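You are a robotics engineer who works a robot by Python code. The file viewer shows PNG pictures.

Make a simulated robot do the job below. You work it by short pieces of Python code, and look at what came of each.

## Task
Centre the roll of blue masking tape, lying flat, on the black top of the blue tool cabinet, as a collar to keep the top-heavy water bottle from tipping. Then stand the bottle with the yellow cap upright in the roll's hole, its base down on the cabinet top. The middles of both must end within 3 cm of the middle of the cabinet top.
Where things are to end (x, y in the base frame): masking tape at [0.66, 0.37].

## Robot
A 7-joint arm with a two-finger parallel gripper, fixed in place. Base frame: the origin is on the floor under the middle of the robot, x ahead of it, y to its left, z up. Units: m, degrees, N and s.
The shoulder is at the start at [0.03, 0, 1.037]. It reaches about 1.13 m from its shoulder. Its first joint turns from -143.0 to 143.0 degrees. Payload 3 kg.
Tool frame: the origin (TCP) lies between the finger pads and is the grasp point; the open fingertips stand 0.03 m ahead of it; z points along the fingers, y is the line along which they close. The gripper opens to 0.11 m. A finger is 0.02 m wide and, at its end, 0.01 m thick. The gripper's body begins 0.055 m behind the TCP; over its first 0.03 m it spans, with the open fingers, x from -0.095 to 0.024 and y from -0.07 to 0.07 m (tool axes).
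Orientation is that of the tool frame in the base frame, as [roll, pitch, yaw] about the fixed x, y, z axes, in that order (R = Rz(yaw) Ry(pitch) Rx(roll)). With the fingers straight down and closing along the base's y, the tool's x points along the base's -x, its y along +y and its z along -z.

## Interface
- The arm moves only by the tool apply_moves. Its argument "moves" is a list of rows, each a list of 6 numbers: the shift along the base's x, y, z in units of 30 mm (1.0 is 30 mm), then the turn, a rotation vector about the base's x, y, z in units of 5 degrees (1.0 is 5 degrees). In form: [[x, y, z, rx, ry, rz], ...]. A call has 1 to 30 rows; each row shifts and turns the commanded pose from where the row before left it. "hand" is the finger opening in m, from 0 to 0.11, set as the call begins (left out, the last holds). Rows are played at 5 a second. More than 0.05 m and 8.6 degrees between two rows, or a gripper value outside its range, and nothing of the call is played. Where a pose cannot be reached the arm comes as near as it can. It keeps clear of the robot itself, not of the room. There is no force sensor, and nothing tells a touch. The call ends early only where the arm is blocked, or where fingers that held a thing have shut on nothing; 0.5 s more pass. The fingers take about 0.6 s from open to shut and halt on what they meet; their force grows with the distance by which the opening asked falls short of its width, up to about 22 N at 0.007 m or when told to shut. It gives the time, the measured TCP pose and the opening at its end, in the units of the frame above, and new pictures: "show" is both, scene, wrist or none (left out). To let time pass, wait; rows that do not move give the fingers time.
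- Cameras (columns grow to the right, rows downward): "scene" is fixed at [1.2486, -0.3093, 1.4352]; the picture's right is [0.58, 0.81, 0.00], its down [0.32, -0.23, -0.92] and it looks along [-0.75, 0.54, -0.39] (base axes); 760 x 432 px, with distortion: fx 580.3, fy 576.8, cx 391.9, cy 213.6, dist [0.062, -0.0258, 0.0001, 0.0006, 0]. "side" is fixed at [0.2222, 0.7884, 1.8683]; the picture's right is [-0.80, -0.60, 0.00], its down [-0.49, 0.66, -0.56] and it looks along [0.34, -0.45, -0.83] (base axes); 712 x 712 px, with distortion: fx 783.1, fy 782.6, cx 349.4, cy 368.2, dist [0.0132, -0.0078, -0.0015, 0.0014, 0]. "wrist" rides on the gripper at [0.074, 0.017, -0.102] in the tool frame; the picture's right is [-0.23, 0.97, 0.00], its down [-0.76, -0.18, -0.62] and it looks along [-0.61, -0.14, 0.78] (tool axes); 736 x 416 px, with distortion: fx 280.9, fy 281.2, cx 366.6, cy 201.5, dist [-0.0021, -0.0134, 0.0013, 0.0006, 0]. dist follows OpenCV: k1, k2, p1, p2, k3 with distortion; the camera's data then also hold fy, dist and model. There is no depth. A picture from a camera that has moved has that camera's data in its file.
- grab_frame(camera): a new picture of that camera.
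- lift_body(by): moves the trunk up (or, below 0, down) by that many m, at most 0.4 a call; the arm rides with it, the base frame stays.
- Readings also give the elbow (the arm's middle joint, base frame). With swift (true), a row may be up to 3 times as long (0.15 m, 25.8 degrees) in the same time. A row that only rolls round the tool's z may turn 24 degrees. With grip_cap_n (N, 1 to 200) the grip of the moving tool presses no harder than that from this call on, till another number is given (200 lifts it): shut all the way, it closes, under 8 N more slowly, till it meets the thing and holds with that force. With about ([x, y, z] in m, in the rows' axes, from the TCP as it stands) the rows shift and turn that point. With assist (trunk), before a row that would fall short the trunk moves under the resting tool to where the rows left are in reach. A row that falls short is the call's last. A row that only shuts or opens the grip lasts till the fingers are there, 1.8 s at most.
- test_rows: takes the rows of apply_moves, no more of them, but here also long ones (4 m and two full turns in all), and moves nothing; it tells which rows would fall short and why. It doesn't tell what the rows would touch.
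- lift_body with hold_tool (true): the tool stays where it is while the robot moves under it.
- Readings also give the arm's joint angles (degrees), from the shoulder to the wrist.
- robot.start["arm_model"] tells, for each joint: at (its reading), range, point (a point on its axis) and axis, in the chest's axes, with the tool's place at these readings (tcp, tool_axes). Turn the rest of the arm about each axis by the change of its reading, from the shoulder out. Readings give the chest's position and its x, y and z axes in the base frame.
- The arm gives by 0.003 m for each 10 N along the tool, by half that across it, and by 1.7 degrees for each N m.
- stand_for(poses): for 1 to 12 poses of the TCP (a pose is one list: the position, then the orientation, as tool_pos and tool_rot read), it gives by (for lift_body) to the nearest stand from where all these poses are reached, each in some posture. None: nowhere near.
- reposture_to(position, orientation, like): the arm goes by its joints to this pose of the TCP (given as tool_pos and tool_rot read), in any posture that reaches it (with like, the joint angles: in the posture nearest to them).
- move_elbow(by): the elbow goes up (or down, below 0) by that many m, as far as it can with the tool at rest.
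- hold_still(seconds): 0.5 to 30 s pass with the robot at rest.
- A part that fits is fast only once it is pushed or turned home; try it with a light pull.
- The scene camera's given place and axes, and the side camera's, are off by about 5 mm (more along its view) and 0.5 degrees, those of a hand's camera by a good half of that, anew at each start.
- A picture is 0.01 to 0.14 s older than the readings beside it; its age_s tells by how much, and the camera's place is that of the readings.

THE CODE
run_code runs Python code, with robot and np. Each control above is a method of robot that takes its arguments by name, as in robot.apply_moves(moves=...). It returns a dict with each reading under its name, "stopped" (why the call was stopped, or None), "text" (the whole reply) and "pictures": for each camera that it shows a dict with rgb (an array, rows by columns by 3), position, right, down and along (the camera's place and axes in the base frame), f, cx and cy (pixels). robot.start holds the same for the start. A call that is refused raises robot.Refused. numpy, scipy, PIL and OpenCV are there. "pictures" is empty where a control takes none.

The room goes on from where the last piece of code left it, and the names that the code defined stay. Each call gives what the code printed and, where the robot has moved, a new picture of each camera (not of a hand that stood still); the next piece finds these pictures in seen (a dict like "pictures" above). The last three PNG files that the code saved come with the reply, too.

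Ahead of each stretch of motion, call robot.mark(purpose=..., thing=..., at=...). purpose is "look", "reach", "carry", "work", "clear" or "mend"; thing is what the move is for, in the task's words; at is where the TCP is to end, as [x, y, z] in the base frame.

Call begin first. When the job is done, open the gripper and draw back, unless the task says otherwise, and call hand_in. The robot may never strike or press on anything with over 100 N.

Request:
begin()

```text
The code runs in /workdir/runs/start0.
time: 0.0
tool_pos: [0.5012, -0.1218, 1.2045]
tool_rot: [-179.9, 0.0, -180.0]
finger_gap: 0.11
joint angles: [8.7, 6.1, 5.6, 22.3, -11.2, 24.1, -8.8]
elbow: [0.2927, -0.0873, 1.5561]
trunk travel left (down, up): [-0.415, 0.075]
chest position: [-0.0, -0.0006, 1.1215]
chest axes: [[1.0, 0.0002, -0.0005], [-0.0002, 1.0, 0.0], [0.0005, 0.0, 1.0]]
at 0 s; pictures: scene, wrist, side
```

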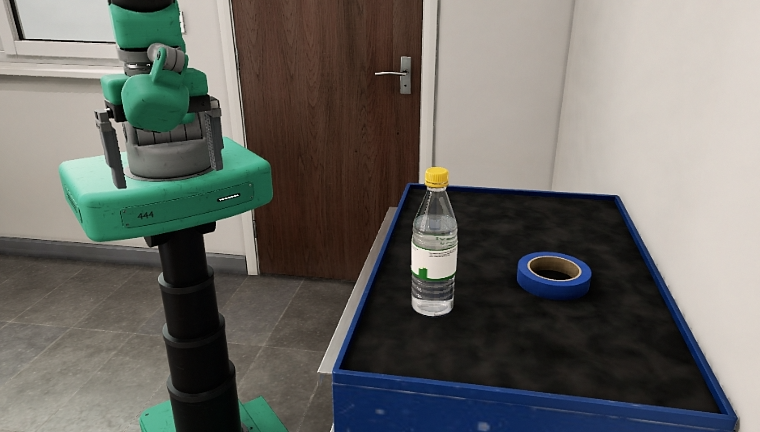

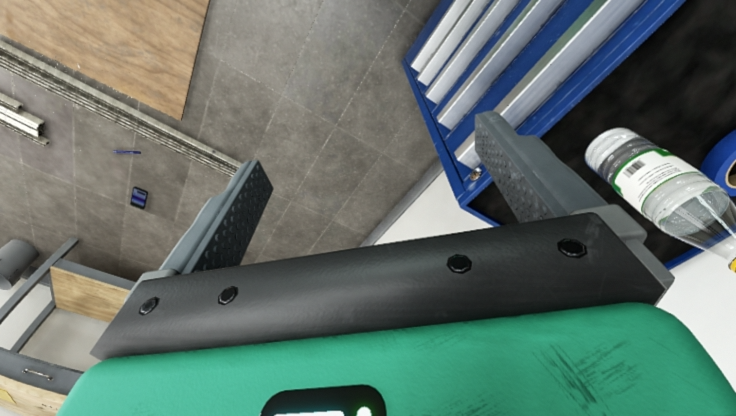

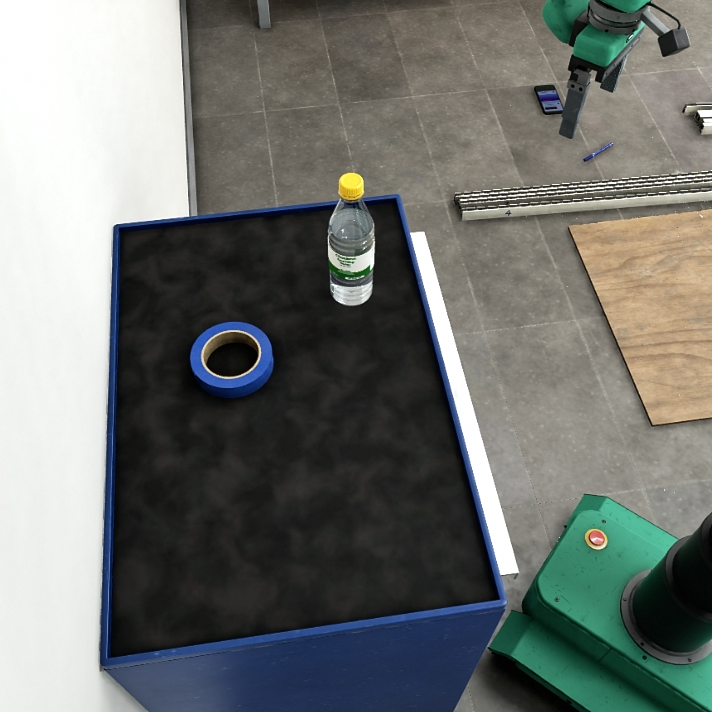

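```python
import numpy as np, cv2
from PIL import Image
S=robot.start
print(S.keys())
print(S['text'])
for k,p in S['pictures'].items():
    print(k,{a:(b if a!='rgb' else b.shape) for a,b in p.items()})
print(S['arm_model'])
for k,p in S['pictures'].items():
    Image.fromarray(p['rgb']).save(f'start_{k}.png')
```

```text
dict_keys(['stopped', 'text', 'time', 'tool_pos', 'tool_rot', 'finger_gap', 'joint angles', 'elbow', 'trunk travel left (down, up)', 'chest position', 'chest axes', 'pictures', 'arm_model'])
time: 0.0
tool_pos: [0.5012, -0.1218, 1.2045]
tool_rot: [-179.9, 0.0, -180.0]
finger_gap: 0.11
joint angles: [8.7, 6.1, 5.6, 22.3, -11.2, 24.1, -8.8]
elbow: [0.2927, -0.0873, 1.5561]
trunk travel left (down, up): [-0.415, 0.075]
chest position: [-0.0, -0.0006, 1.1215]
chest axes: [[1.0, 0.0002, -0.0005], [-0.0002, 1.0, 0.0], [0.0005, 0.0, 1.0]]
scene {'position': array([ 1.2486, -0.3093,  1.4352]), 'right': array([0.5828, 0.8126, 0.    ]), 'down': array([ 0.3207, -0.23  , -0.9188]), 'along': array([-0.7466,  0.5355, -0.3947]), 'f': 580.3, 'cx': 391.9, 'cy': 213.6, 'fy': 576.8, 'dist': array([ 0.062 , -0.0258,  0.0001,  0.0006,  0.    ]), 'model': 'radial', 'age_s': 0.024, 'rgb': (432, 760, 3)}
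wrist {'position': array([ 0.4282, -0.1063,  1.3082]), 'right': array([2.266e-01, 9.740e-01, 3.000e-04]), 'down': array([ 0.7617, -0.1774,  0.6231]), 'along': array([ 0.6069, -0.141 , -0.7822]), 'f': 280.9, 'cx': 366.6, 'cy': 201.5, 'fy': 281.2, 'dist': array([-0.0021, -0.0134,  0.0013,  0.0006,  0.    ]), 'model': 'radial', 'age_s': 0.027, 'rgb': (416, 736, 3)}
side {'position': array([0.2222, 0.7884, 1.8683]), 'right': array([-0.8011, -0.5986,  0.    ]), 'down': array([-0.4945,  0.6618, -0.5635]), 'along': array([ 0.3373, -0.4514, -0.8261]), 'f': 783.1, 'cx': 349.4, 'cy': 368.2, 'fy': 782.6, 'dist': array([ 0.0132, -0.0078, -0.0015,  0.0014,  0.    ]), 'model': 'radial', 'age_s': 0.035, 'rgb': (712, 712, 3)}
{'at': [8.67, 6.12, 5.64, 22.33, -11.22, 24.11, -8.82], 'range': [[-141.0, 141.0], [-24.0, 37.0], [-36.0, 36.0], [-17.0, 37.0], [-164.0, 164.0], [-39.0, 39.0], [-172.0, 172.0]], 'point': [[0.0295, 0.0, -0.0835], [0.0521, -0.0034, 0.1434], [0.0957, -0.0172, 0.2797], [0.291, -0.0902, 0.4372], [0.3587, -0.1007, 0.4154], [0.5004, -0.1226, 0.2826], [0.5004, -0.1226, 0.2226]], 'axis': [[0.0005, 0.0, -1.0], [0.4525, 2.9657, 0.0002], [1.8767, -0.2863, -0.6293], [0.8349, 3.8408, 0.7426], [0.9416, -0.1461, -0.3033], [0.4601, 2.9645, 0.0009], [0.0003, 0.0002, -1.0]], 'slides': [False, False, False, False, False, False, False], 'tcp': [0.5004, -0.1226, 0.0876], 'tool_axes': [[-1.0, 0.0, -0.0003], [0.0, 1.0, 0.0002], [0.0003, 0.0002, -1.0]]}
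at 0 s; pictures: start_scene.png, start_wrist.png, start_side.png
```

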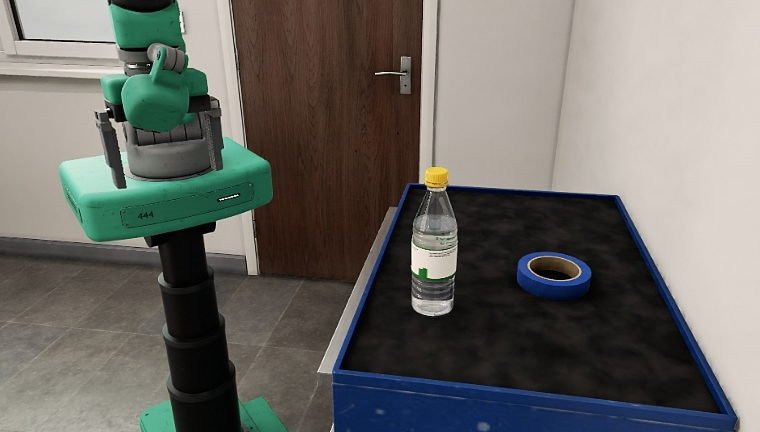

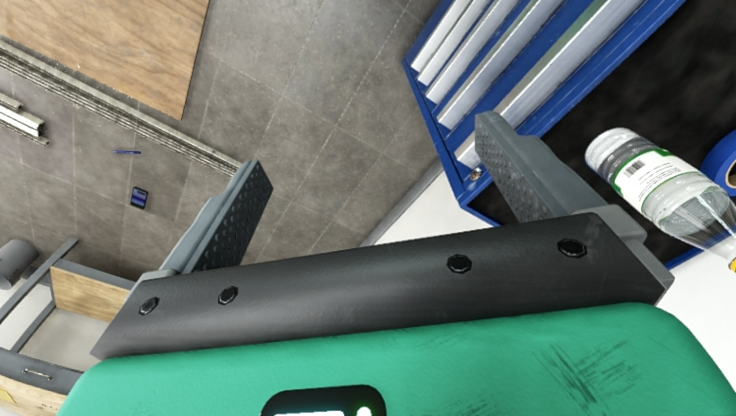

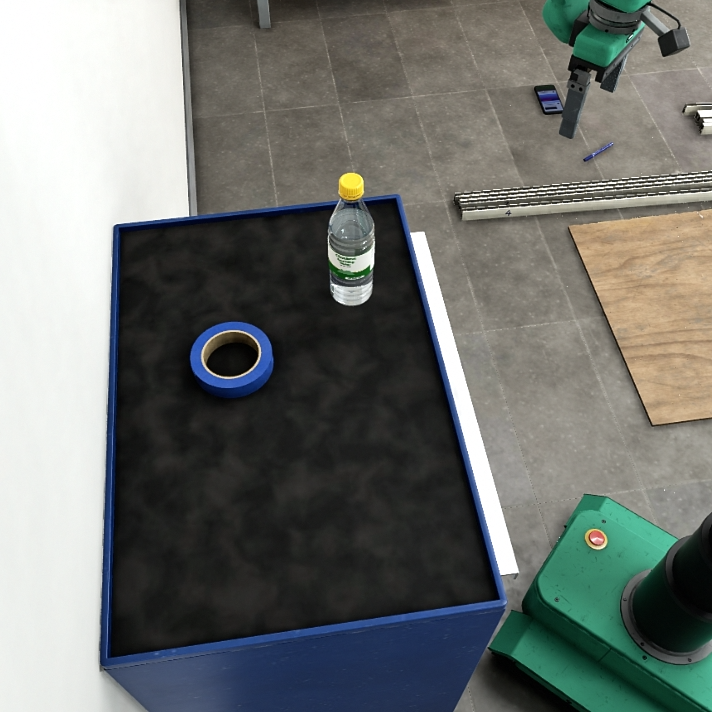

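```python
def K(p): return np.array([[p['f'],0,p['cx']],[0,p.get('fy',p['f']),p['cy']],[0,0,1.]])
def Rc(p): return np.array([p['right'],p['down'],p['along']])
def ray(p,uv):
    n=cv2.undistortPoints(np.array([[uv]],float),K(p),np.array(p['dist'],float))[0,0]
    d=Rc(p).T@np.array([n[0],n[1],1.]); return np.array(p['position'],float),d/np.linalg.norm(d)
def proj(p,X):
    X=np.atleast_2d(np.array(X,float)); c=(X-p['position'])@Rc(p).T
    return cv2.projectPoints(c,np.zeros(3),np.zeros(3),K(p),np.array(p['dist'],float))[0][:,0]
def tri(obs):
    A=np.zeros((3,3));b=np.zeros(3)
    rs=[ray(p,uv) for p,uv in obs]
    for o,d in rs:
        M=np.eye(3)-np.outer(d,d);A+=M;b+=M@o
    X=np.linalg.solve(A,b)
    return X,[np.linalg.norm(np.cross(X-o,d)) for o,d in rs]
def onz(p,uv,z):
    o,d=ray(p,uv); return o+d*(z-o[2])/d[2]
def crop(p,box,s,name,pts=None,gam=1.0):
    x0,y0,x1,y1=box
    im=cv2.resize(p['rgb'][y0:y1,x0:x1],None,fx=s,fy=s,interpolation=cv2.INTER_CUBIC)
    im=(255*(im/255.)**gam).astype(np.uint8).copy()
    st=10 if s>=5 else 20
    for x in range((x0//st+1)*st,x1,st):
        X=int((x-x0+.5)*s); cv2.line(im,(X,0),(X,8),(255,0,0),1); cv2.putText(im,str(x),(X-12,20),0,0.4,(255,60,60),1)
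    for y in range((y0//st+1)*st,y1,st):
        Y=int((y-y0+.5)*s); cv2.line(im,(0,Y),(8,Y),(255,0,0),1); cv2.putText(im,str(y),(10,Y+4),0,0.4,(255,60,60),1)
    if pts is not None:
        for u,v in pts:
            cv2.circle(im,(int((u-x0+.5)*s),int((v-y0+.5)*s)),1,(255,0,255),-1)
    Image.fromarray(im).save(name)
P=S['pictures']; sc,sd,wr=P['scene'],P['side'],P['wrist']
crop(sc,(500,235,610,315),9,'a.png',gam=0.7)
crop(sd,(175,310,290,410),9,'b.png',gam=0.7)
crop(sc,(385,155,485,325),6,'c.png',gam=0.8)
```

```text
at 0 s; pictures: a.png, b.png, c.png
```

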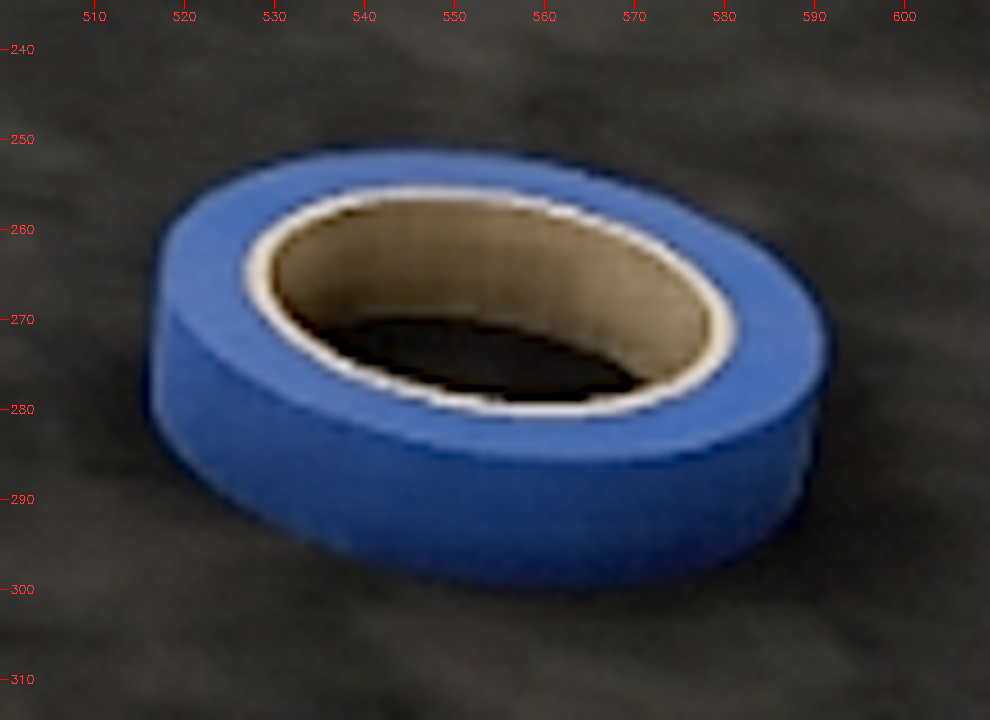

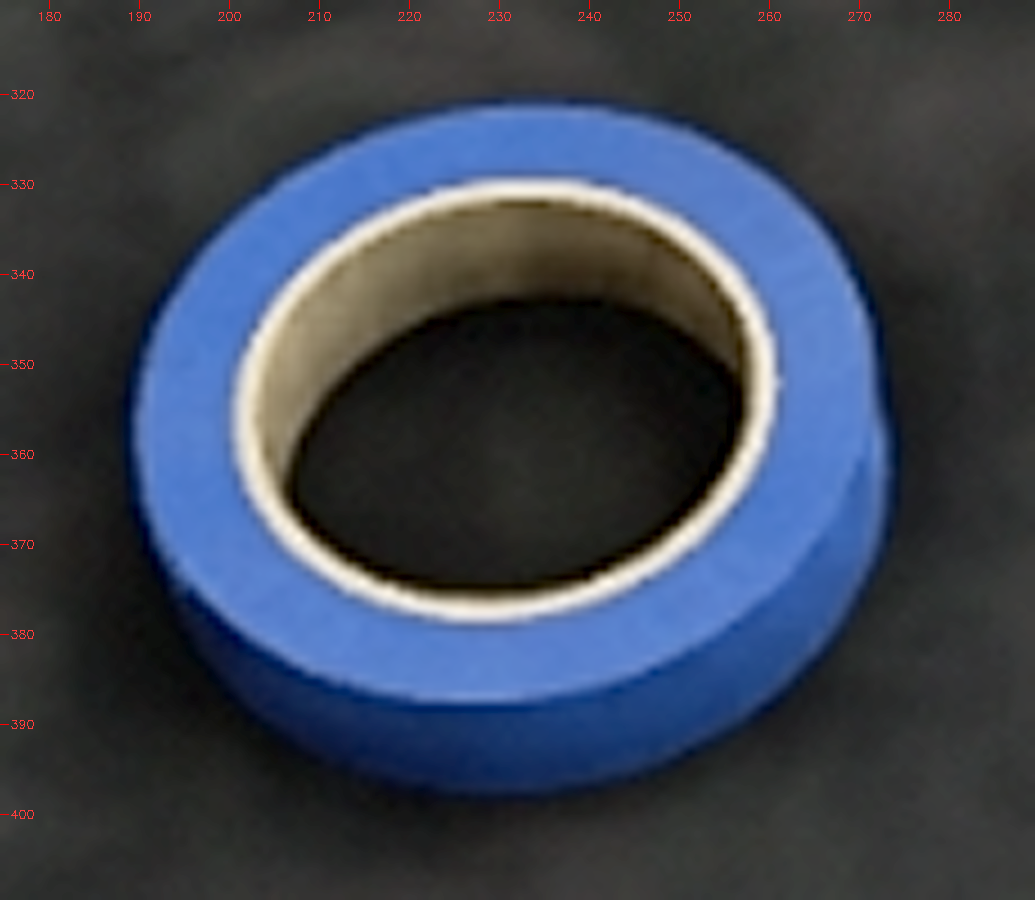

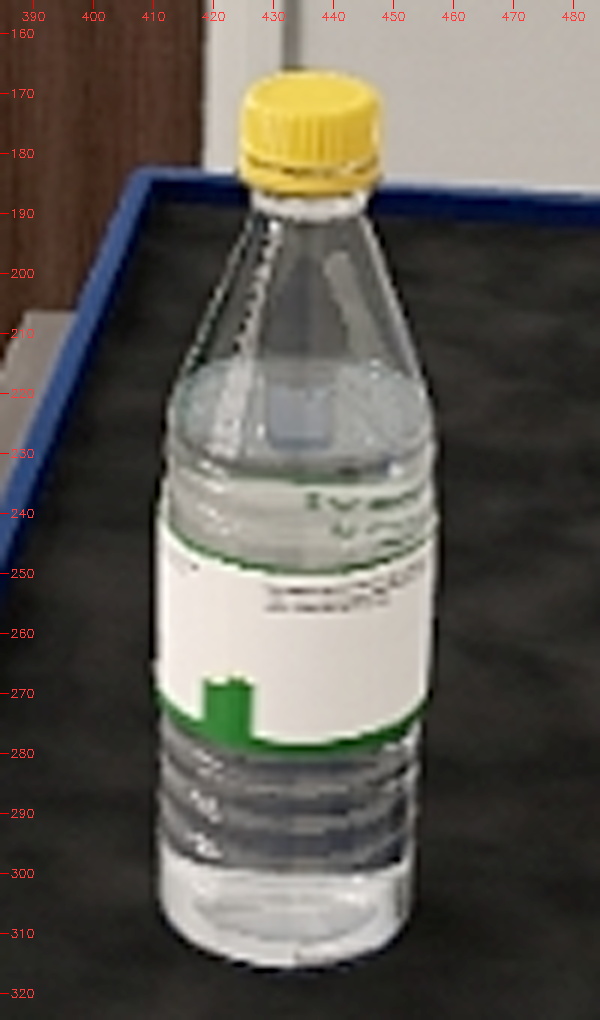

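```python
crop(sd,(305,160,415,320),6,'a.png',gam=0.8)
crop(wr,(570,110,736,290),6,'b.png',gam=0.8)
def multi(items,name,h=15,s=10,gam=.7):
    ims=[]
    for p,(u,v) in items:
        pad=dict(p); pad['rgb']=np.pad(p['rgb'],((0,40),(0,40),(0,0)))
        crop(pad,(u-h,v-h,u+h,v+h),s,'/tmp/t.png',gam=gam); ims.append(np.array(Image.open('/tmp/t.png')))
    n=4; 
    while len(ims)%n: ims.append(0*ims[0])
    Image.fromarray(np.vstack([np.hstack(ims[i:i+n]) for i in range(0,len(ims),n)])).save(name)
multi([(sc,(335,370)),(sc,(736,416)),(sc,(617,196)),(sc,(408,185)),(sd,(399,197)),(sd,(115,227)),(sd,(103,663)),(sd,(504,603))],'c.png')
crop(sd,(305,160,415,320),6,'a.png',gam=0.8)
crop(wr,(570,110,736,290),6,'b.png',gam=0.8)
```

```text
at 0 s; pictures: c.png, a.png, b.png
```

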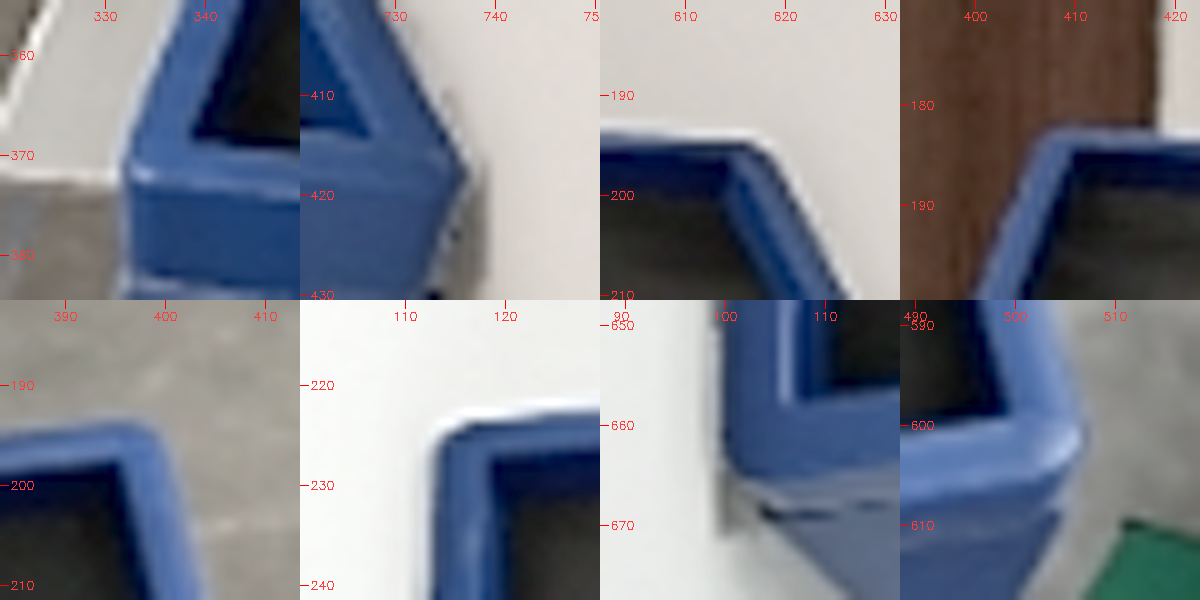

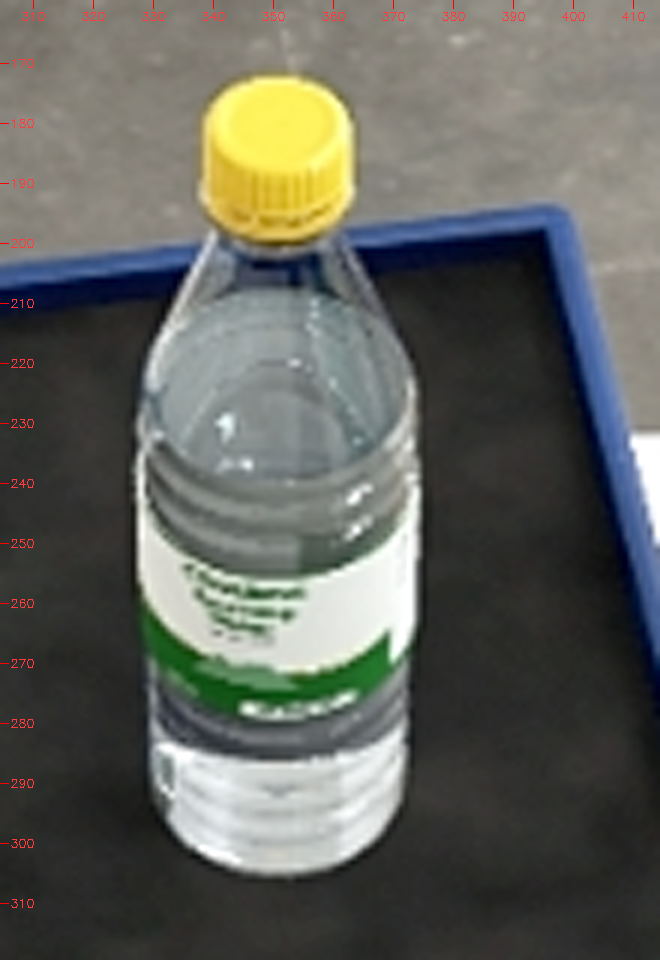

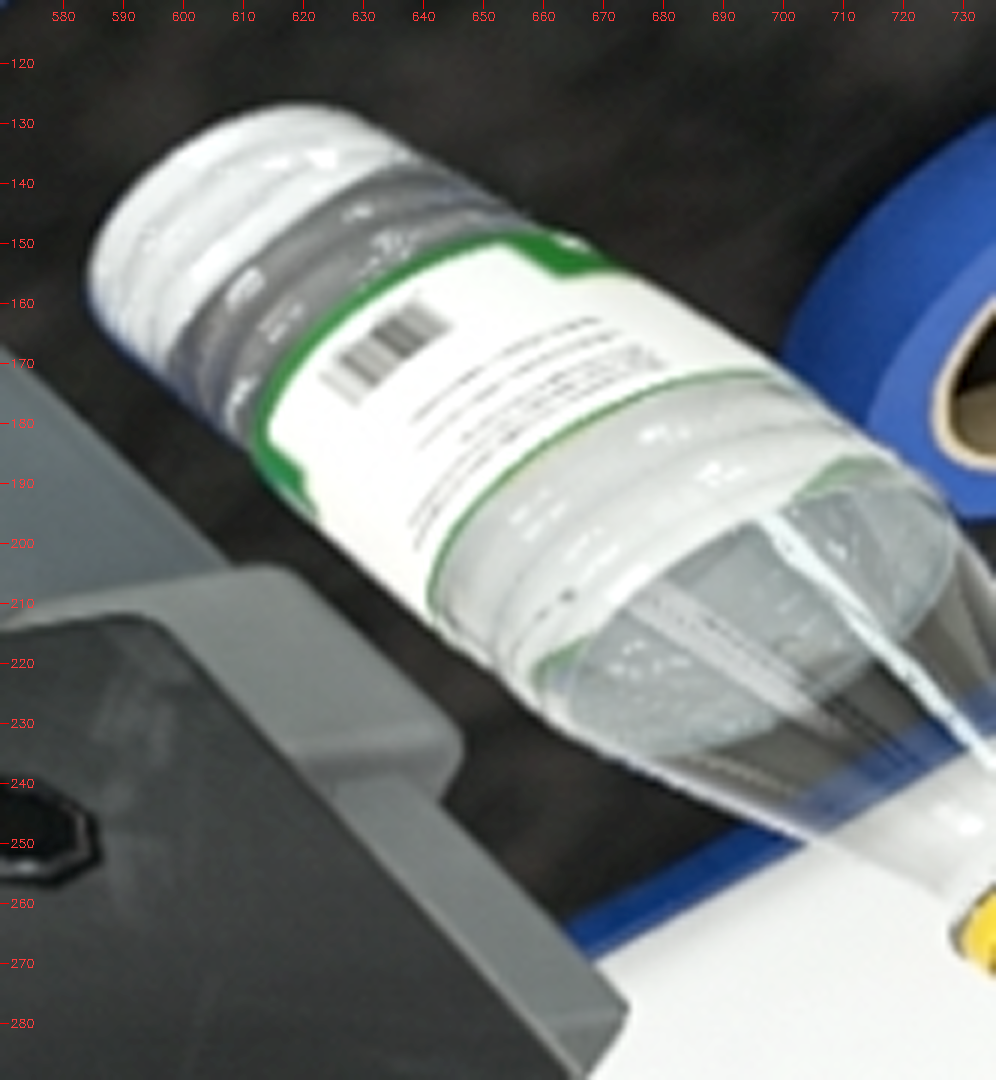

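```python
cs=[(338.5,368.3),(728,414.3),(614.3,195.3),(409.8,184.5)]
cd=[(395.3,197.5),(118.3,227.3),(105.3,658),(499.3,598.8)]
C=[]
for a,b in zip(cs,cd):
    X,e=tri([(sc,a),(sd,b)]);C.append(X);print(X.round(4),np.round(e,4))
C=np.array(C);print(C.mean(0),[np.linalg.norm(C[i]-C[(i+1)%4]) for i in range(4)])
print('tape',tri([(sc,(554,268)),(sd,(230.5,354))]))
print('cap',tri([(sc,(436.5,170.3)),(sd,(350.8,180.3))]))
print('base',tri([(sc,(432,303)),(sd,(351.2,289))]))
multi([(sc,(120,182)),(sc,(218,165)),(sd,(567,130)),(sd,(608,85)),(wr,(255,168)),(wr,(486,120)),(wr,(463,203)),(sc,(322,368))],'c.png')
```

```text
[ 0.7302 -0.018   0.9698] [0.0012 0.0012]
[1.0452 0.2986 0.967 ] [0.0006 0.0006]
[0.571  0.7706 0.9719] [0.0013 0.0013]
[0.257  0.4528 0.9712] [0.0003 0.0003]
[0.65083552 0.3760036  0.96997207] [np.float64(0.4466782418995327), np.float64(0.6691611700386672), np.float64(0.44678106501193726), np.float64(0.6675872691193194)]
tape (array([0.72881021, 0.38458444, 0.98431601]), [np.float64(0.0004392602003710981), np.float64(0.0004392602003708212)])
cap (array([0.67585165, 0.17711392, 1.17775942]), [np.float64(0.0008159967748164615), np.float64(0.0008159967748165296)])
base (array([0.67433314, 0.17769603, 0.96533357]), [np.float64(0.0006978664272426456), np.float64(0.0006978664272427009)])
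at 0 s; pictures: t.png, c.png
```

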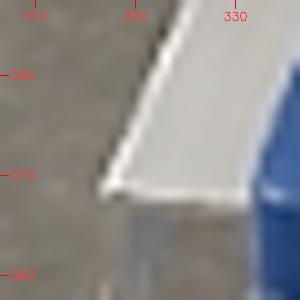

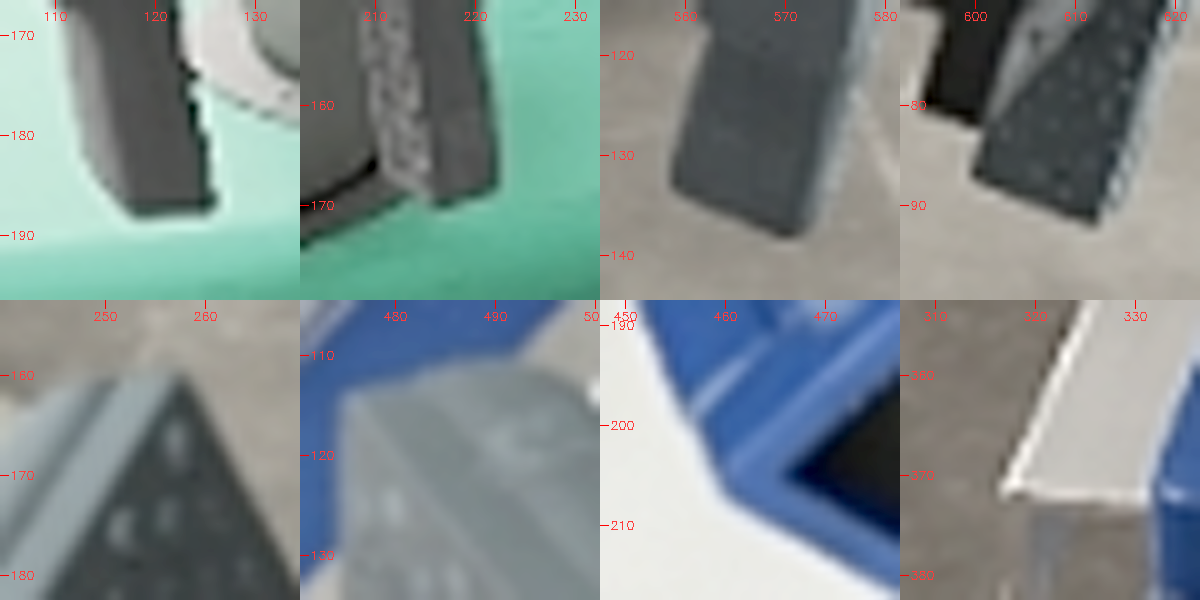

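```python
T=np.array(S['tool_pos'])
for sy in (-1,1):
  for sx in (-1,1):
    for w in (.055,.065):
      X=T+[sx*.01,sy*w,-.03]
      print(sx,sy,w,proj(sc,X).round(1),proj(sd,X).round(1),proj(wr,X).round(1))
print(proj(wr,C[0]))
def circ(c,r,n=60):
    t=np.linspace(0,2*np.pi,n,endpoint=False); return np.c_[c[0]+r*np.cos(t),c[1]+r*np.sin(t),np.full(n,c[2])]
tc=np.array([.7288,.3846,.9843])
pts=np.vstack([circ(tc,.038),circ(tc,.057),circ(tc-[0,0,.025],.057),circ(tc-[0,0,.025],.038)])
crop(sc,(500,235,610,315),9,'a.png',proj(sc,pts),gam=0.7)
crop(sd,(175,310,290,410),9,'b.png',proj(sd,pts),gam=0.7)
bc=np.array([.6752,.1774,0])
bp=np.vstack([circ(bc+[0,0,z],r,40) for z,r in[(.96,.031),(1.02,.031),(1.08,.031),(1.178,.015),(1.158,.015)]])
crop(sc,(385,155,485,325),6,'c.png',proj(sc,bp),gam=0.8)
```

```text
-1 -1 0.055 [[127.1 186.9]] [[608.8  95.6]] [[266.7 159.6]]
-1 -1 0.065 [[118.5 188.5]] [[612.1  92. ]] [[249.9 163.3]]
1 -1 0.055 [[131.2 191.5]] [[595.8  90.3]] [[281.7 188.6]]
1 -1 0.065 [[122.4 193.2]] [[599.1  86.7]] [[266.  191.7]]
-1 1 0.055 [[213.3 170.6]] [[571.5 137.6]] [[474.3 115. ]]
-1 1 0.065 [[220.5 169.3]] [[567.9 141.6]] [[495.5 110.5]]
1 1 0.055 [[218.6 174.6]] [[558.1 131.7]] [[474.2 150.6]]
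1 1 0.065 [[225.9 173.2]] [[554.5 135.7]] [[493.6 146.8]]
[[466.13032065 203.81338208]]
at 0 s; pictures: a.png, b.png, c.png
```

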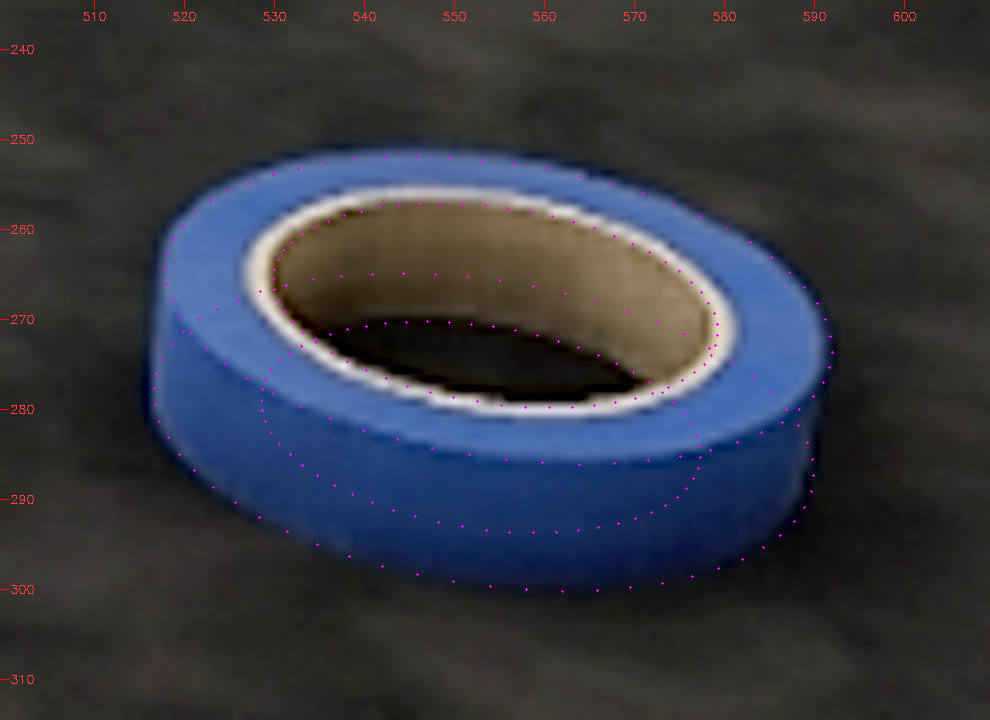

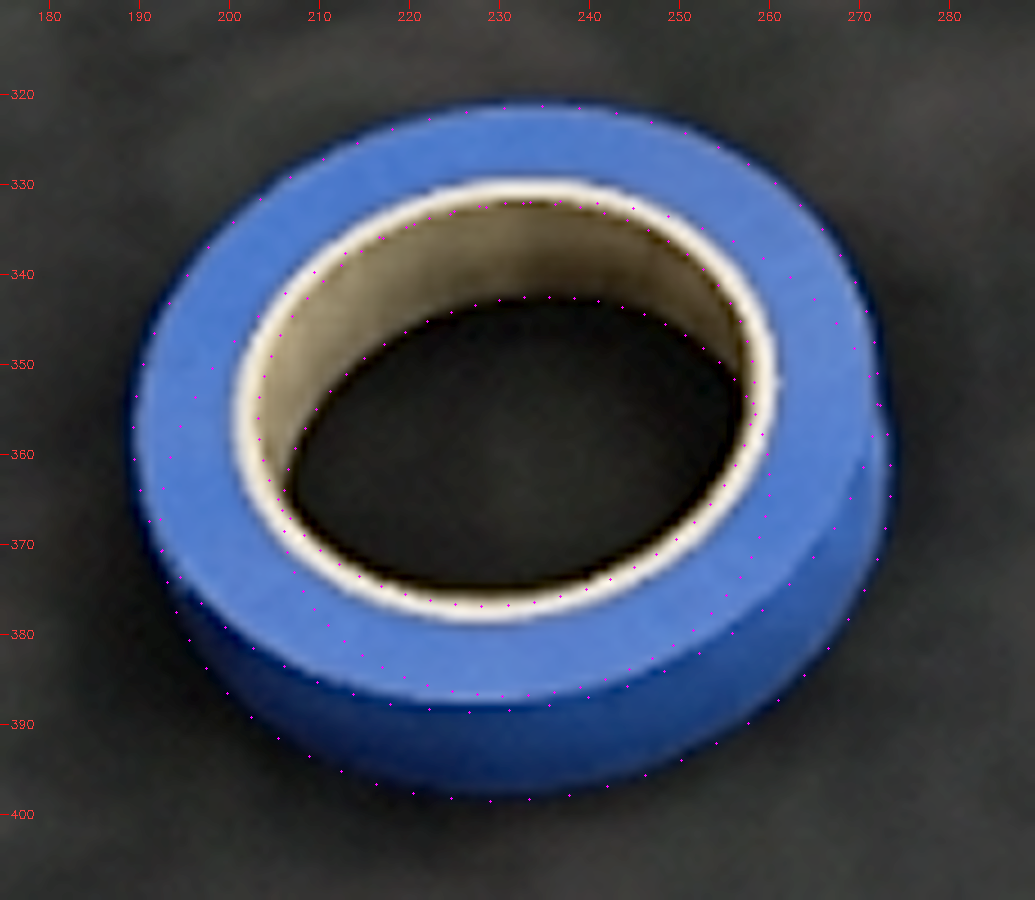

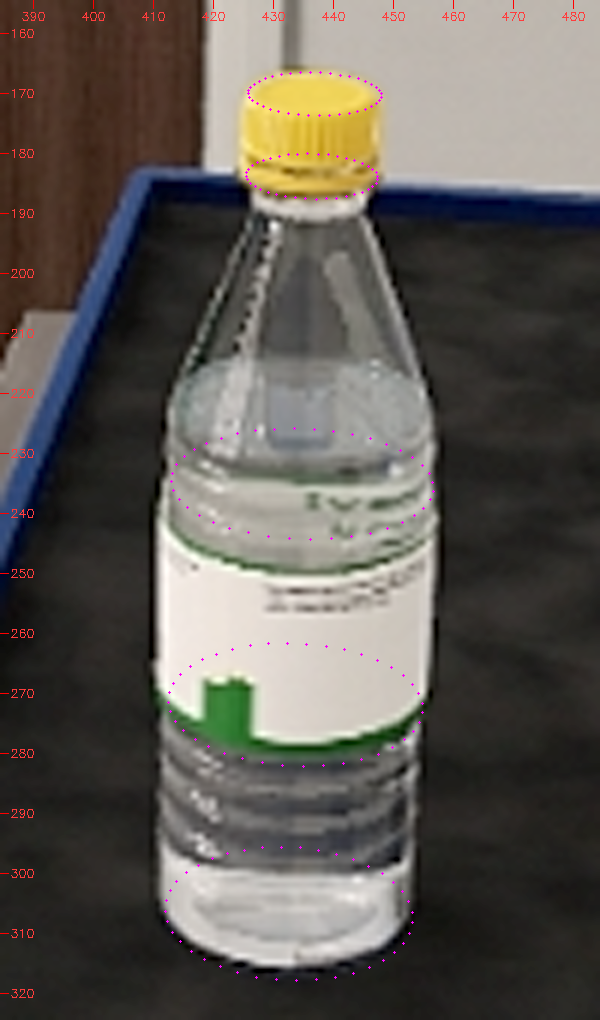

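```python
from scipy.spatial.transform import Rotation as Rot
from scipy.optimize import least_squares
from scipy.interpolate import CubicSpline, PchipInterpolator
def adj(p,x):
    q=dict(p); R=Rc(p); U,_,V=np.linalg.svd(R); R=U@V
    q['position']=np.array(p['position'])+R.T@x[:3]
    R2=Rot.from_rotvec(x[3:6]).as_matrix()@R
    q['right'],q['down'],q['along']=R2; return q
def toolR(r): return Rot.from_euler('xyz',r['tool_rot'],degrees=True).as_matrix()
def tip(r,sx,sy,outer,g):  # sx, sy in tool axes
    return np.array(r['tool_pos'])+toolR(r)@np.array([sx*.01,sy*(r['finger_gap']/2+g[0]+outer*.01),.03+g[1]])
tipobs=[(S,'scene',sc,-1,-1,1,(117.5,188.5)),(S,'scene',sc,-1,-1,0,(126,187.5)),(S,'scene',sc,-1,1,0,(215.5,170.5)),(S,'scene',sc,-1,1,1,(222.5,168.7)),
(S,'side',sd,-1,1,1,(558.3,133.2)),(S,'side',sd,1,1,1,(571.7,138.8)),(S,'side',sd,-1,-1,0,(599.5,87.3)),(S,'side',sd,1,-1,0,(612.3,92.3)),
(S,'wrist',wr,1,-1,0,(257.8,159.8)),(S,'wrist',wr,-1,-1,0,(273,188)),(S,'wrist',wr,1,1,0,(474.5,114.3))]
def corners(c):
    cx,cy,z,a,w,l=c; u=np.array([np.cos(a),np.sin(a),0]);v=np.array([-np.sin(a),np.cos(a),0]);o=np.array([cx,cy,z])
    return np.array([o-u*w/2-v*l/2,o+u*w/2-v*l/2,o+u*w/2+v*l/2,o-u*w/2+v*l/2])
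extra=[]
def res(x):
    cam={'scene':x[0:6],'side':x[6:12],'wrist':x[12:18]}; g=x[18:20]; Cc=corners(x[20:26]); tp=x[26:29]; cp=x[29:32]
    r=[]
    s=np.array([.003,.003,.005,.005,.005,.005])
    r+=list(cam['scene']/s)+list(cam['side']/s)+list(cam['wrist']/s/.6)+list(g/.0015)
    for rd,k,p,sx,sy,o,uv in tipobs: r+=list((proj(adj(p,cam[k]),tip(rd,sx,sy,o,g))[0]-uv)/(1.5 if k=='wrist' else .8))
    a,b,w=adj(sc,cam['scene']),adj(sd,cam['side']),adj(wr,cam['wrist'])
    r+=list(((proj(a,Cc)-cs)/.5).ravel())+list(((proj(b,Cc)-cd)/.5).ravel())+list((proj(w,Cc[0])[0]-(465.8,204.8))/.8)
    r+=list((proj(a,tp)[0]-(553.8,267.6))/.4)+list((proj(b,tp)[0]-(230.6,353.6))/.4)
    r+=list((proj(a,cp)[0]-(436.5,170.3))/.5)+list((proj(b,cp)[0]-(350.8,180.3))/.5)
    r+=list((x[20:22]-[.66,.37])/.004)
    for f in extra: r+=list(f(x,cam))
    return np.array(r)
x0=np.r_[np.zeros(20),.651,.376,.97,np.pi/4,.447,.668,tc,.6758,.1771,1.1778]
so=least_squares(res,x0,x_scale=.001); x=so.x; sdv=np.sqrt(np.diag(np.linalg.inv(so.jac.T@so.jac)))
np.set_printoptions(suppress=True,precision=4,linewidth=150)
print(so.cost);print(x[:18].reshape(3,6));print(x[18:]);print(sdv[18:])
def mkrows(pts,yaw=0,vmax=.04,yspan=(0,1),nmin=3):
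    pts=np.array(pts,float); d=np.r_[0,np.cumsum(np.linalg.norm(np.diff(pts,axis=0),axis=1))]
    f=PchipInterpolator(d,pts); u=np.linspace(0,d[-1],500); q=f(u); L=np.r_[0,np.cumsum(np.linalg.norm(np.diff(q,axis=0),axis=1))]
    n=max(nmin,int(np.ceil(L[-1]/vmax*1.35)))
    t=(np.arange(n)+.5)/n; v=np.minimum(1,np.minimum(t,1-t)/.25); v=np.sin(v*np.pi/2); s=np.r_[0,np.cumsum(v)]/v.sum()
    Q=f(np.interp(s*L[-1],L,u)); ys=np.clip((s-yspan[0])/(yspan[1]-yspan[0]),0,1)*yaw
    return np.c_[np.diff(Q,axis=0)/.03,np.zeros((n,2)),np.diff(ys)/5].tolist(),Q
ev=np.array([-1,1,0])/2**.5
tp=x[26:29]; G=tp+ev*.047
rows,Q=mkrows([T,[.53,.10,1.235],[.59,.32,1.20],[G[0],G[1],1.075]],45,yspan=(0,.85))
print(Q); print(robot.test_rows(moves=rows)['text'])
print(robot.stand_for(poses=[[G[0],G[1],.99,180,0,-135],[.627,.403,.99,180,0,-135],[.676,.177,1.26,180,0,-135],[.66,.37,1.30,180,0,-135]])['text'])
```

```text
13.39845976978297
[[ 0.0015 -0.0001  0.0004  0.0048 -0.0037  0.0024]
 [-0.0011  0.0028  0.0067 -0.0036  0.0032 -0.0053]
 [ 0.0022  0.0002  0.0031  0.0007 -0.0008  0.0008]]
[ 0.0007 -0.0014  0.6571  0.3765  0.9678  0.7849  0.4458  0.6666  0.7346  0.3844  0.9833  0.68    0.1782  1.1752]
[0.0004 0.0012 0.0013 0.0016 0.0017 0.0021 0.0016 0.0021 0.0015 0.0017 0.0017 0.0012 0.0012 0.0014]
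[[ 0.5012 -0.1218  1.2045]
 [ 0.5015 -0.1172  1.2058]
 [ 0.5024 -0.1038  1.2093]
 [ 0.5042 -0.0825  1.2144]
 [ 0.507  -0.0548  1.2202]
 [ 0.5109 -0.0227  1.2258]
 [ 0.5156  0.0115  1.2302]
 [ 0.5208  0.0458  1.2332]
 [ 0.5265  0.0801  1.2348]
 [ 0.5326  0.1144  1.2348]
 [ 0.539   0.1486  1.2331]
 [ 0.546   0.1826  1.2298]
 [ 0.5538  0.2162  1.2252]
 [ 0.5627  0.2494  1.2192]
 [ 0.5732  0.2818  1.2119]
 [ 0.5862  0.3127  1.2026]
 [ 0.6029  0.3401  1.1893]
 [ 0.6215  0.3625  1.1702]
 [ 0.641   0.3807  1.148 ]
 [ 0.6599  0.3951  1.1254]
 [ 0.6768  0.4056  1.105 ]
 [ 0.69    0.4125  1.0888]
 [ 0.6985  0.4164  1.0785]
 [ 0.7014  0.4176  1.075 ]]
would fall short: row 20, 21, 22 (row 20: joint 6 at its end (1 is at the shoulder); short by 0.029 m and 0.0 degrees; no clear posture reaches the last pose from here; it does with the tool turned by [15.0, 0.0, 0.0] degrees about the base axes; with assist the robot looks for a place from which the rows are in reach)
by: None
at 0 s; pictures: scene, wrist, side
```

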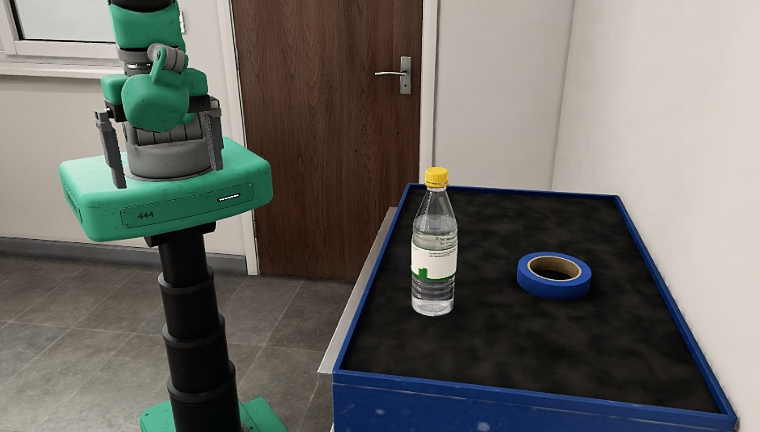

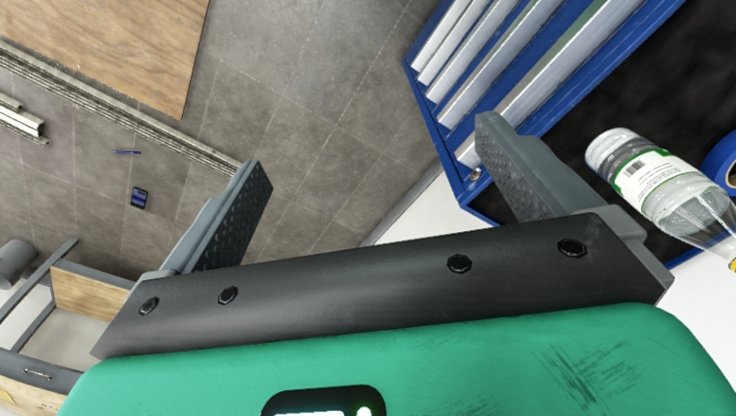

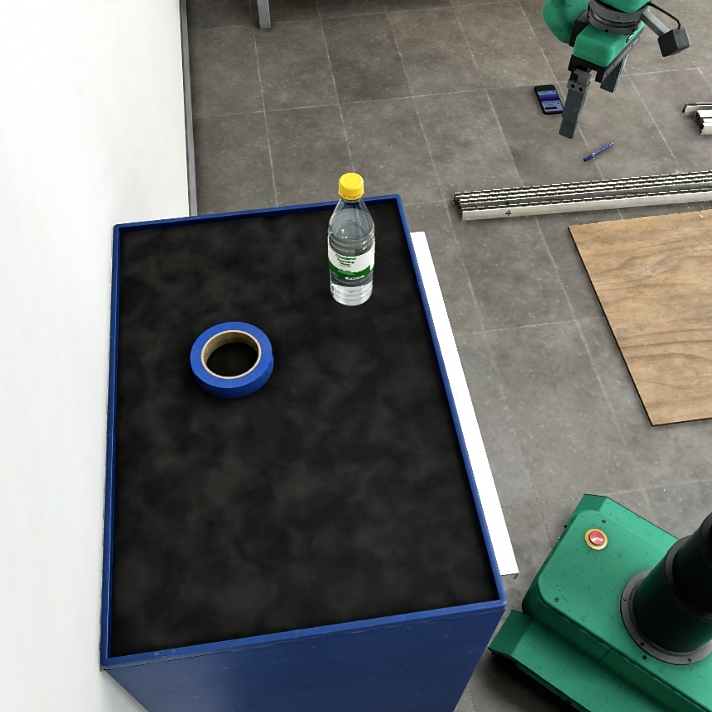

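```python
R0=Rot.from_euler('xyz',[180,0,180],degrees=True)
def ori(yaw,tilt=0,az=None):
    az=yaw if az is None else az
    ax=np.array([np.sin(np.radians(az)),-np.cos(np.radians(az)),0])  # fingers lean outward along az
    return Rot.from_rotvec(ax*np.radians(tilt))*Rot.from_euler('z',yaw,degrees=True)*R0
def pose(p,R): return [float(a) for a in list(p)+list(R.as_euler('xyz',degrees=True))]
def sf(*ps): return robot.stand_for(poses=list(ps))['by']
print(ori(0,20).as_matrix()[:,2])
az=28
for tilt in (0,15,30):
  print('tilt',tilt)
  for z in (1.28,1.22,1.17,1.06,.99):
    print(z,[sf(pose([r*np.cos(np.radians(az)),r*np.sin(np.radians(az)),z],ori(az,tilt))) for r in (.66,.70,.73,.76,.785,.83)])
```

```text
[ 0.342   0.     -0.9397]
tilt 0
1.28 [0.0, None, None, None, None, None]
1.22 [0.0, 0.0, 0.0, None, None, None]
1.17 [0.0, 0.0, 0.0, None, None, None]
1.06 [0.0, 0.0, 0.0, 0.0, 0.0, None]
0.99 [0.0, 0.0, 0.0, 0.0, 0.0, None]
tilt 15
1.28 [0.0, 0.0, 0.0, 0.0, None, None]
1.22 [0.0, 0.0, 0.0, 0.0, 0.0, None]
1.17 [0.0, 0.0, 0.0, 0.0, 0.0, None]
1.06 [0.0, 0.0, 0.0, 0.0, 0.0, 0.0]
0.99 [0.0, 0.0, 0.0, 0.0, 0.0, 0.0]
tilt 30
1.28 [0.0, 0.0, 0.0, 0.0, 0.0, 0.0]
1.22 [0.0, 0.0, 0.0, 0.0, 0.0, 0.0]
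1.17 [0.0, 0.0, 0.0, 0.0, 0.0, 0.0]
1.06 [0.0, 0.0, 0.0, 0.0, 0.0, 0.0]
0.99 [0.0, 0.0, 0.0, 0.0, 0.0, 0.0]
at 0 s; pictures: scene, wrist, side
```

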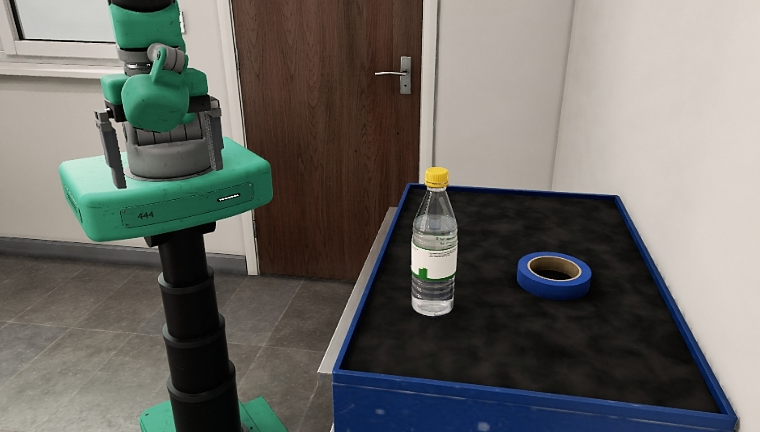

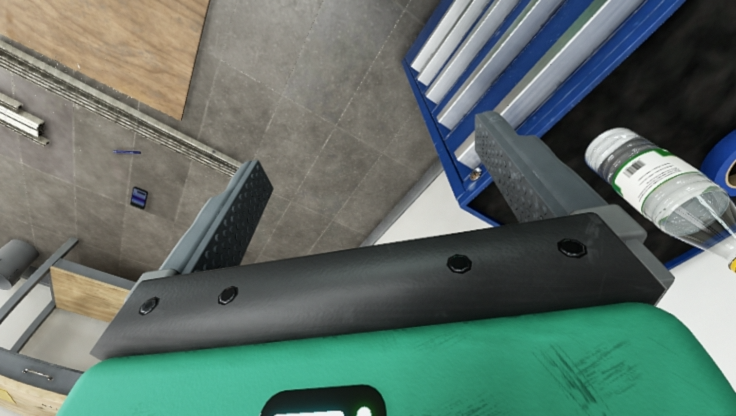

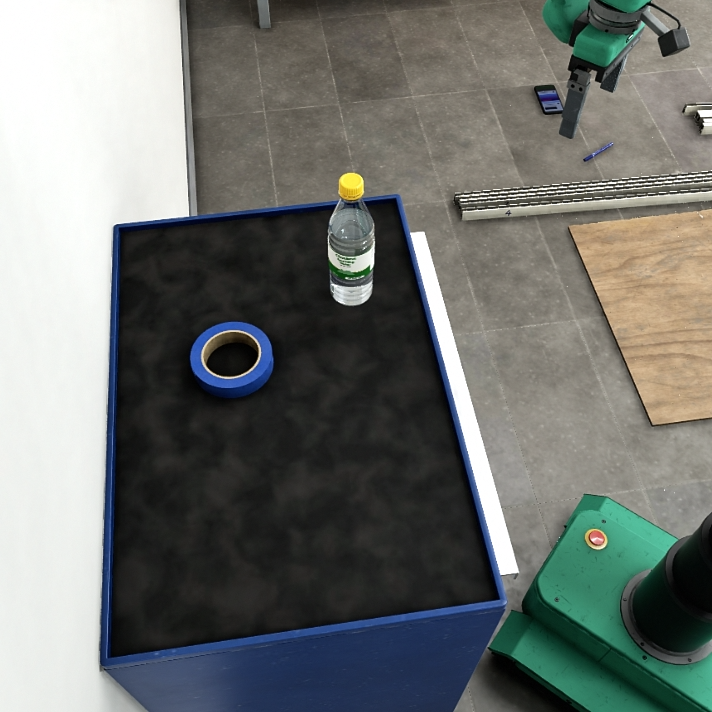

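```python
def mkrows(pts,dR=None,vmax=.04,span=(0,1),nmin=3):
    pts=np.array(pts,float); d=np.r_[0,np.cumsum(np.linalg.norm(np.diff(pts,axis=0),axis=1))]
    f=PchipInterpolator(d,pts); u=np.linspace(0,d[-1],500); q=f(u); L=np.r_[0,np.cumsum(np.linalg.norm(np.diff(q,axis=0),axis=1))]
    n=max(nmin,int(np.ceil(L[-1]/vmax*1.25)))
    t=(np.arange(n)+.5)/n; v=np.minimum(1,np.minimum(t,1-t)/.25); v=np.sin(v*np.pi/2); s=np.r_[0,np.cumsum(v)]/v.sum()
    Q=f(np.interp(s*L[-1],L,u)); ys=np.clip((s-span[0])/(span[1]-span[0]),0,1)
    rv=np.zeros(3) if dR is None else dR.as_rotvec(degrees=True)
    return np.c_[np.diff(Q,axis=0)/.03,np.outer(np.diff(ys),rv)/5].tolist(),Q
YAW=32; RG=ori(YAW,20); zt=RG.as_matrix()[:,2]; yt=RG.as_matrix()[:,1]; out=np.array([np.cos(np.radians(YAW)),np.sin(np.radians(YAW)),0])
G=tp+yt*.047-out*.008; G[2]=.995
pre=G+[0,0,.05]-out*.008
rows1,Q=mkrows([T,[.575,.17,1.205],[.675,.385,1.11],pre],RG*Rot.from_matrix(toolR(S)).inv(),span=(0,.9))
print(G,pre,len(rows1)); print(Q)
goal=np.array([.66,.372,0]); D=G.copy(); D[:2]+=goal[:2]-tp[:2]
cp=x[29:32]; B=cp-[0,0,.01]-zt*.012; B2=B.copy(); B2[:2]+=goal[:2]-cp[:2]
W=[pre,G,D+[0,0,.015],D,D+[-.02,-.03,.2],B-zt*.05,B,B2+[0,0,.05],B2,B2-zt*.1]
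rest=np.c_[np.diff(W,axis=0)/.03,np.zeros((len(W)-1,3))].tolist()
print(len(rows1+rest),robot.test_rows(moves=rows1+rest)['text'])
```

```text
[0.7029 0.42   0.995 ] [0.6962 0.4158 1.045 ] 20
[[ 0.5012 -0.1218  1.2045]
 [ 0.5022 -0.1158  1.2045]
 [ 0.5051 -0.0984  1.2046]
 [ 0.5101 -0.0714  1.2047]
 [ 0.5171 -0.0374  1.2048]
 [ 0.5256  0.      1.2049]
 [ 0.5351  0.0377  1.2049]
 [ 0.5454  0.0752  1.205 ]
 [ 0.5565  0.1125  1.205 ]
 [ 0.5682  0.1496  1.205 ]
 [ 0.5807  0.1863  1.2043]
 [ 0.5946  0.2222  1.1987]
 [ 0.6094  0.2567  1.1887]
 [ 0.6246  0.2899  1.1753]
 [ 0.6401  0.3215  1.1589]
 [ 0.6557  0.3513  1.1395]
 [ 0.671   0.3783  1.1168]
 [ 0.683   0.3977  1.091 ]
 [ 0.6904  0.4083  1.0668]
 [ 0.6947  0.4139  1.0506]
 [ 0.6962  0.4158  1.045 ]]
29 every row is in reach
at 0 s; pictures: scene, wrist, side
```

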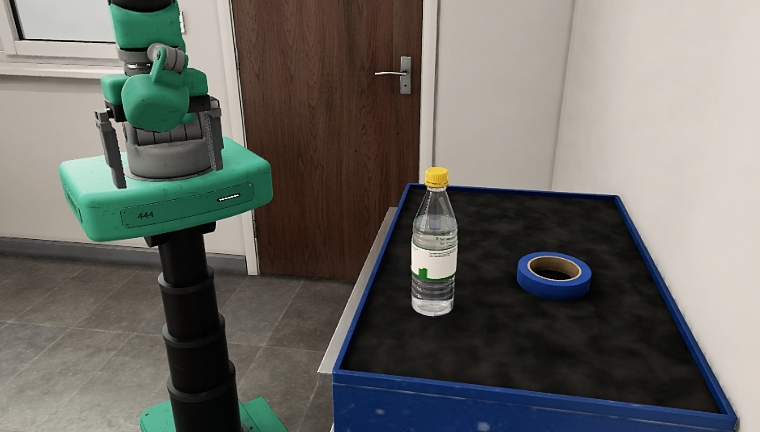

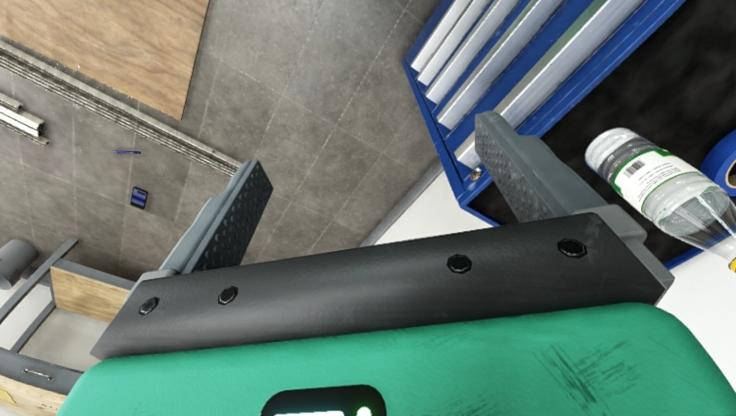

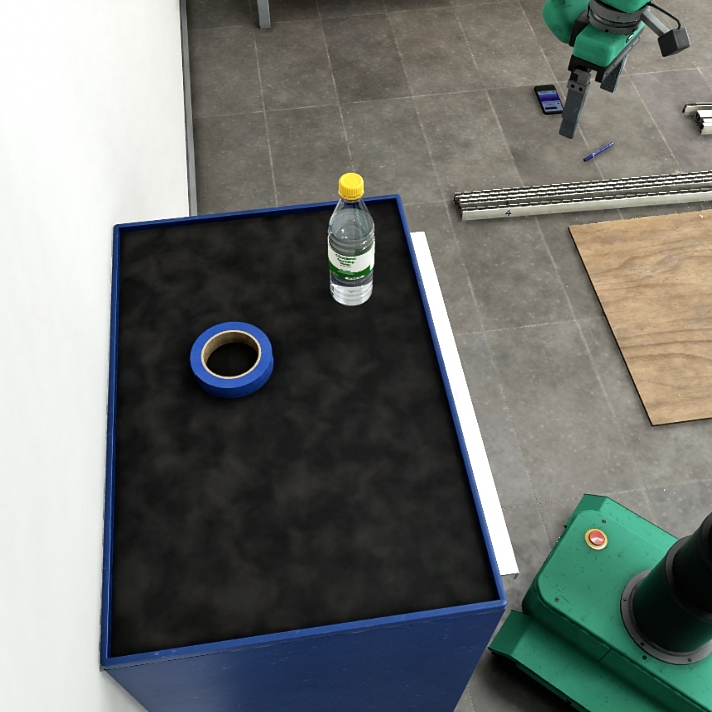

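```python
robot.mark(purpose='reach',thing='roll of blue masking tape',at=G.round(4).tolist())
r1=robot.apply_moves(moves=rows1,hand=.06); print(r1['text']); print(pose(pre,RG))
```

```text
time: 5.2
tool_pos: [0.6968, 0.4139, 1.0453]
tool_rot: [179.9, 19.7, -148.2]
finger_gap: 0.0595
joint angles: [-24.0, 21.3, -5.7, 9.8, 4.7, 18.8, 1.3]
elbow: [0.4387, 0.25, 1.3567]
joints allow a turn about the tool's z of: [170.0, -180.0]
trunk travel left (down, up): [-0.415, 0.075]
chest position: [0.0003, -0.0005, 1.1215]
chest axes: [[1.0, 0.0001, -0.0008], [-0.0001, 1.0, -0.0001], [0.0008, 0.0001, 1.0]]
[0.6961534554278985, 0.4157554047177026, 1.045, 179.99999999999997, 20.000000000000004, -148.00000000000003]
at 5 s; pictures: scene, wrist, side
```

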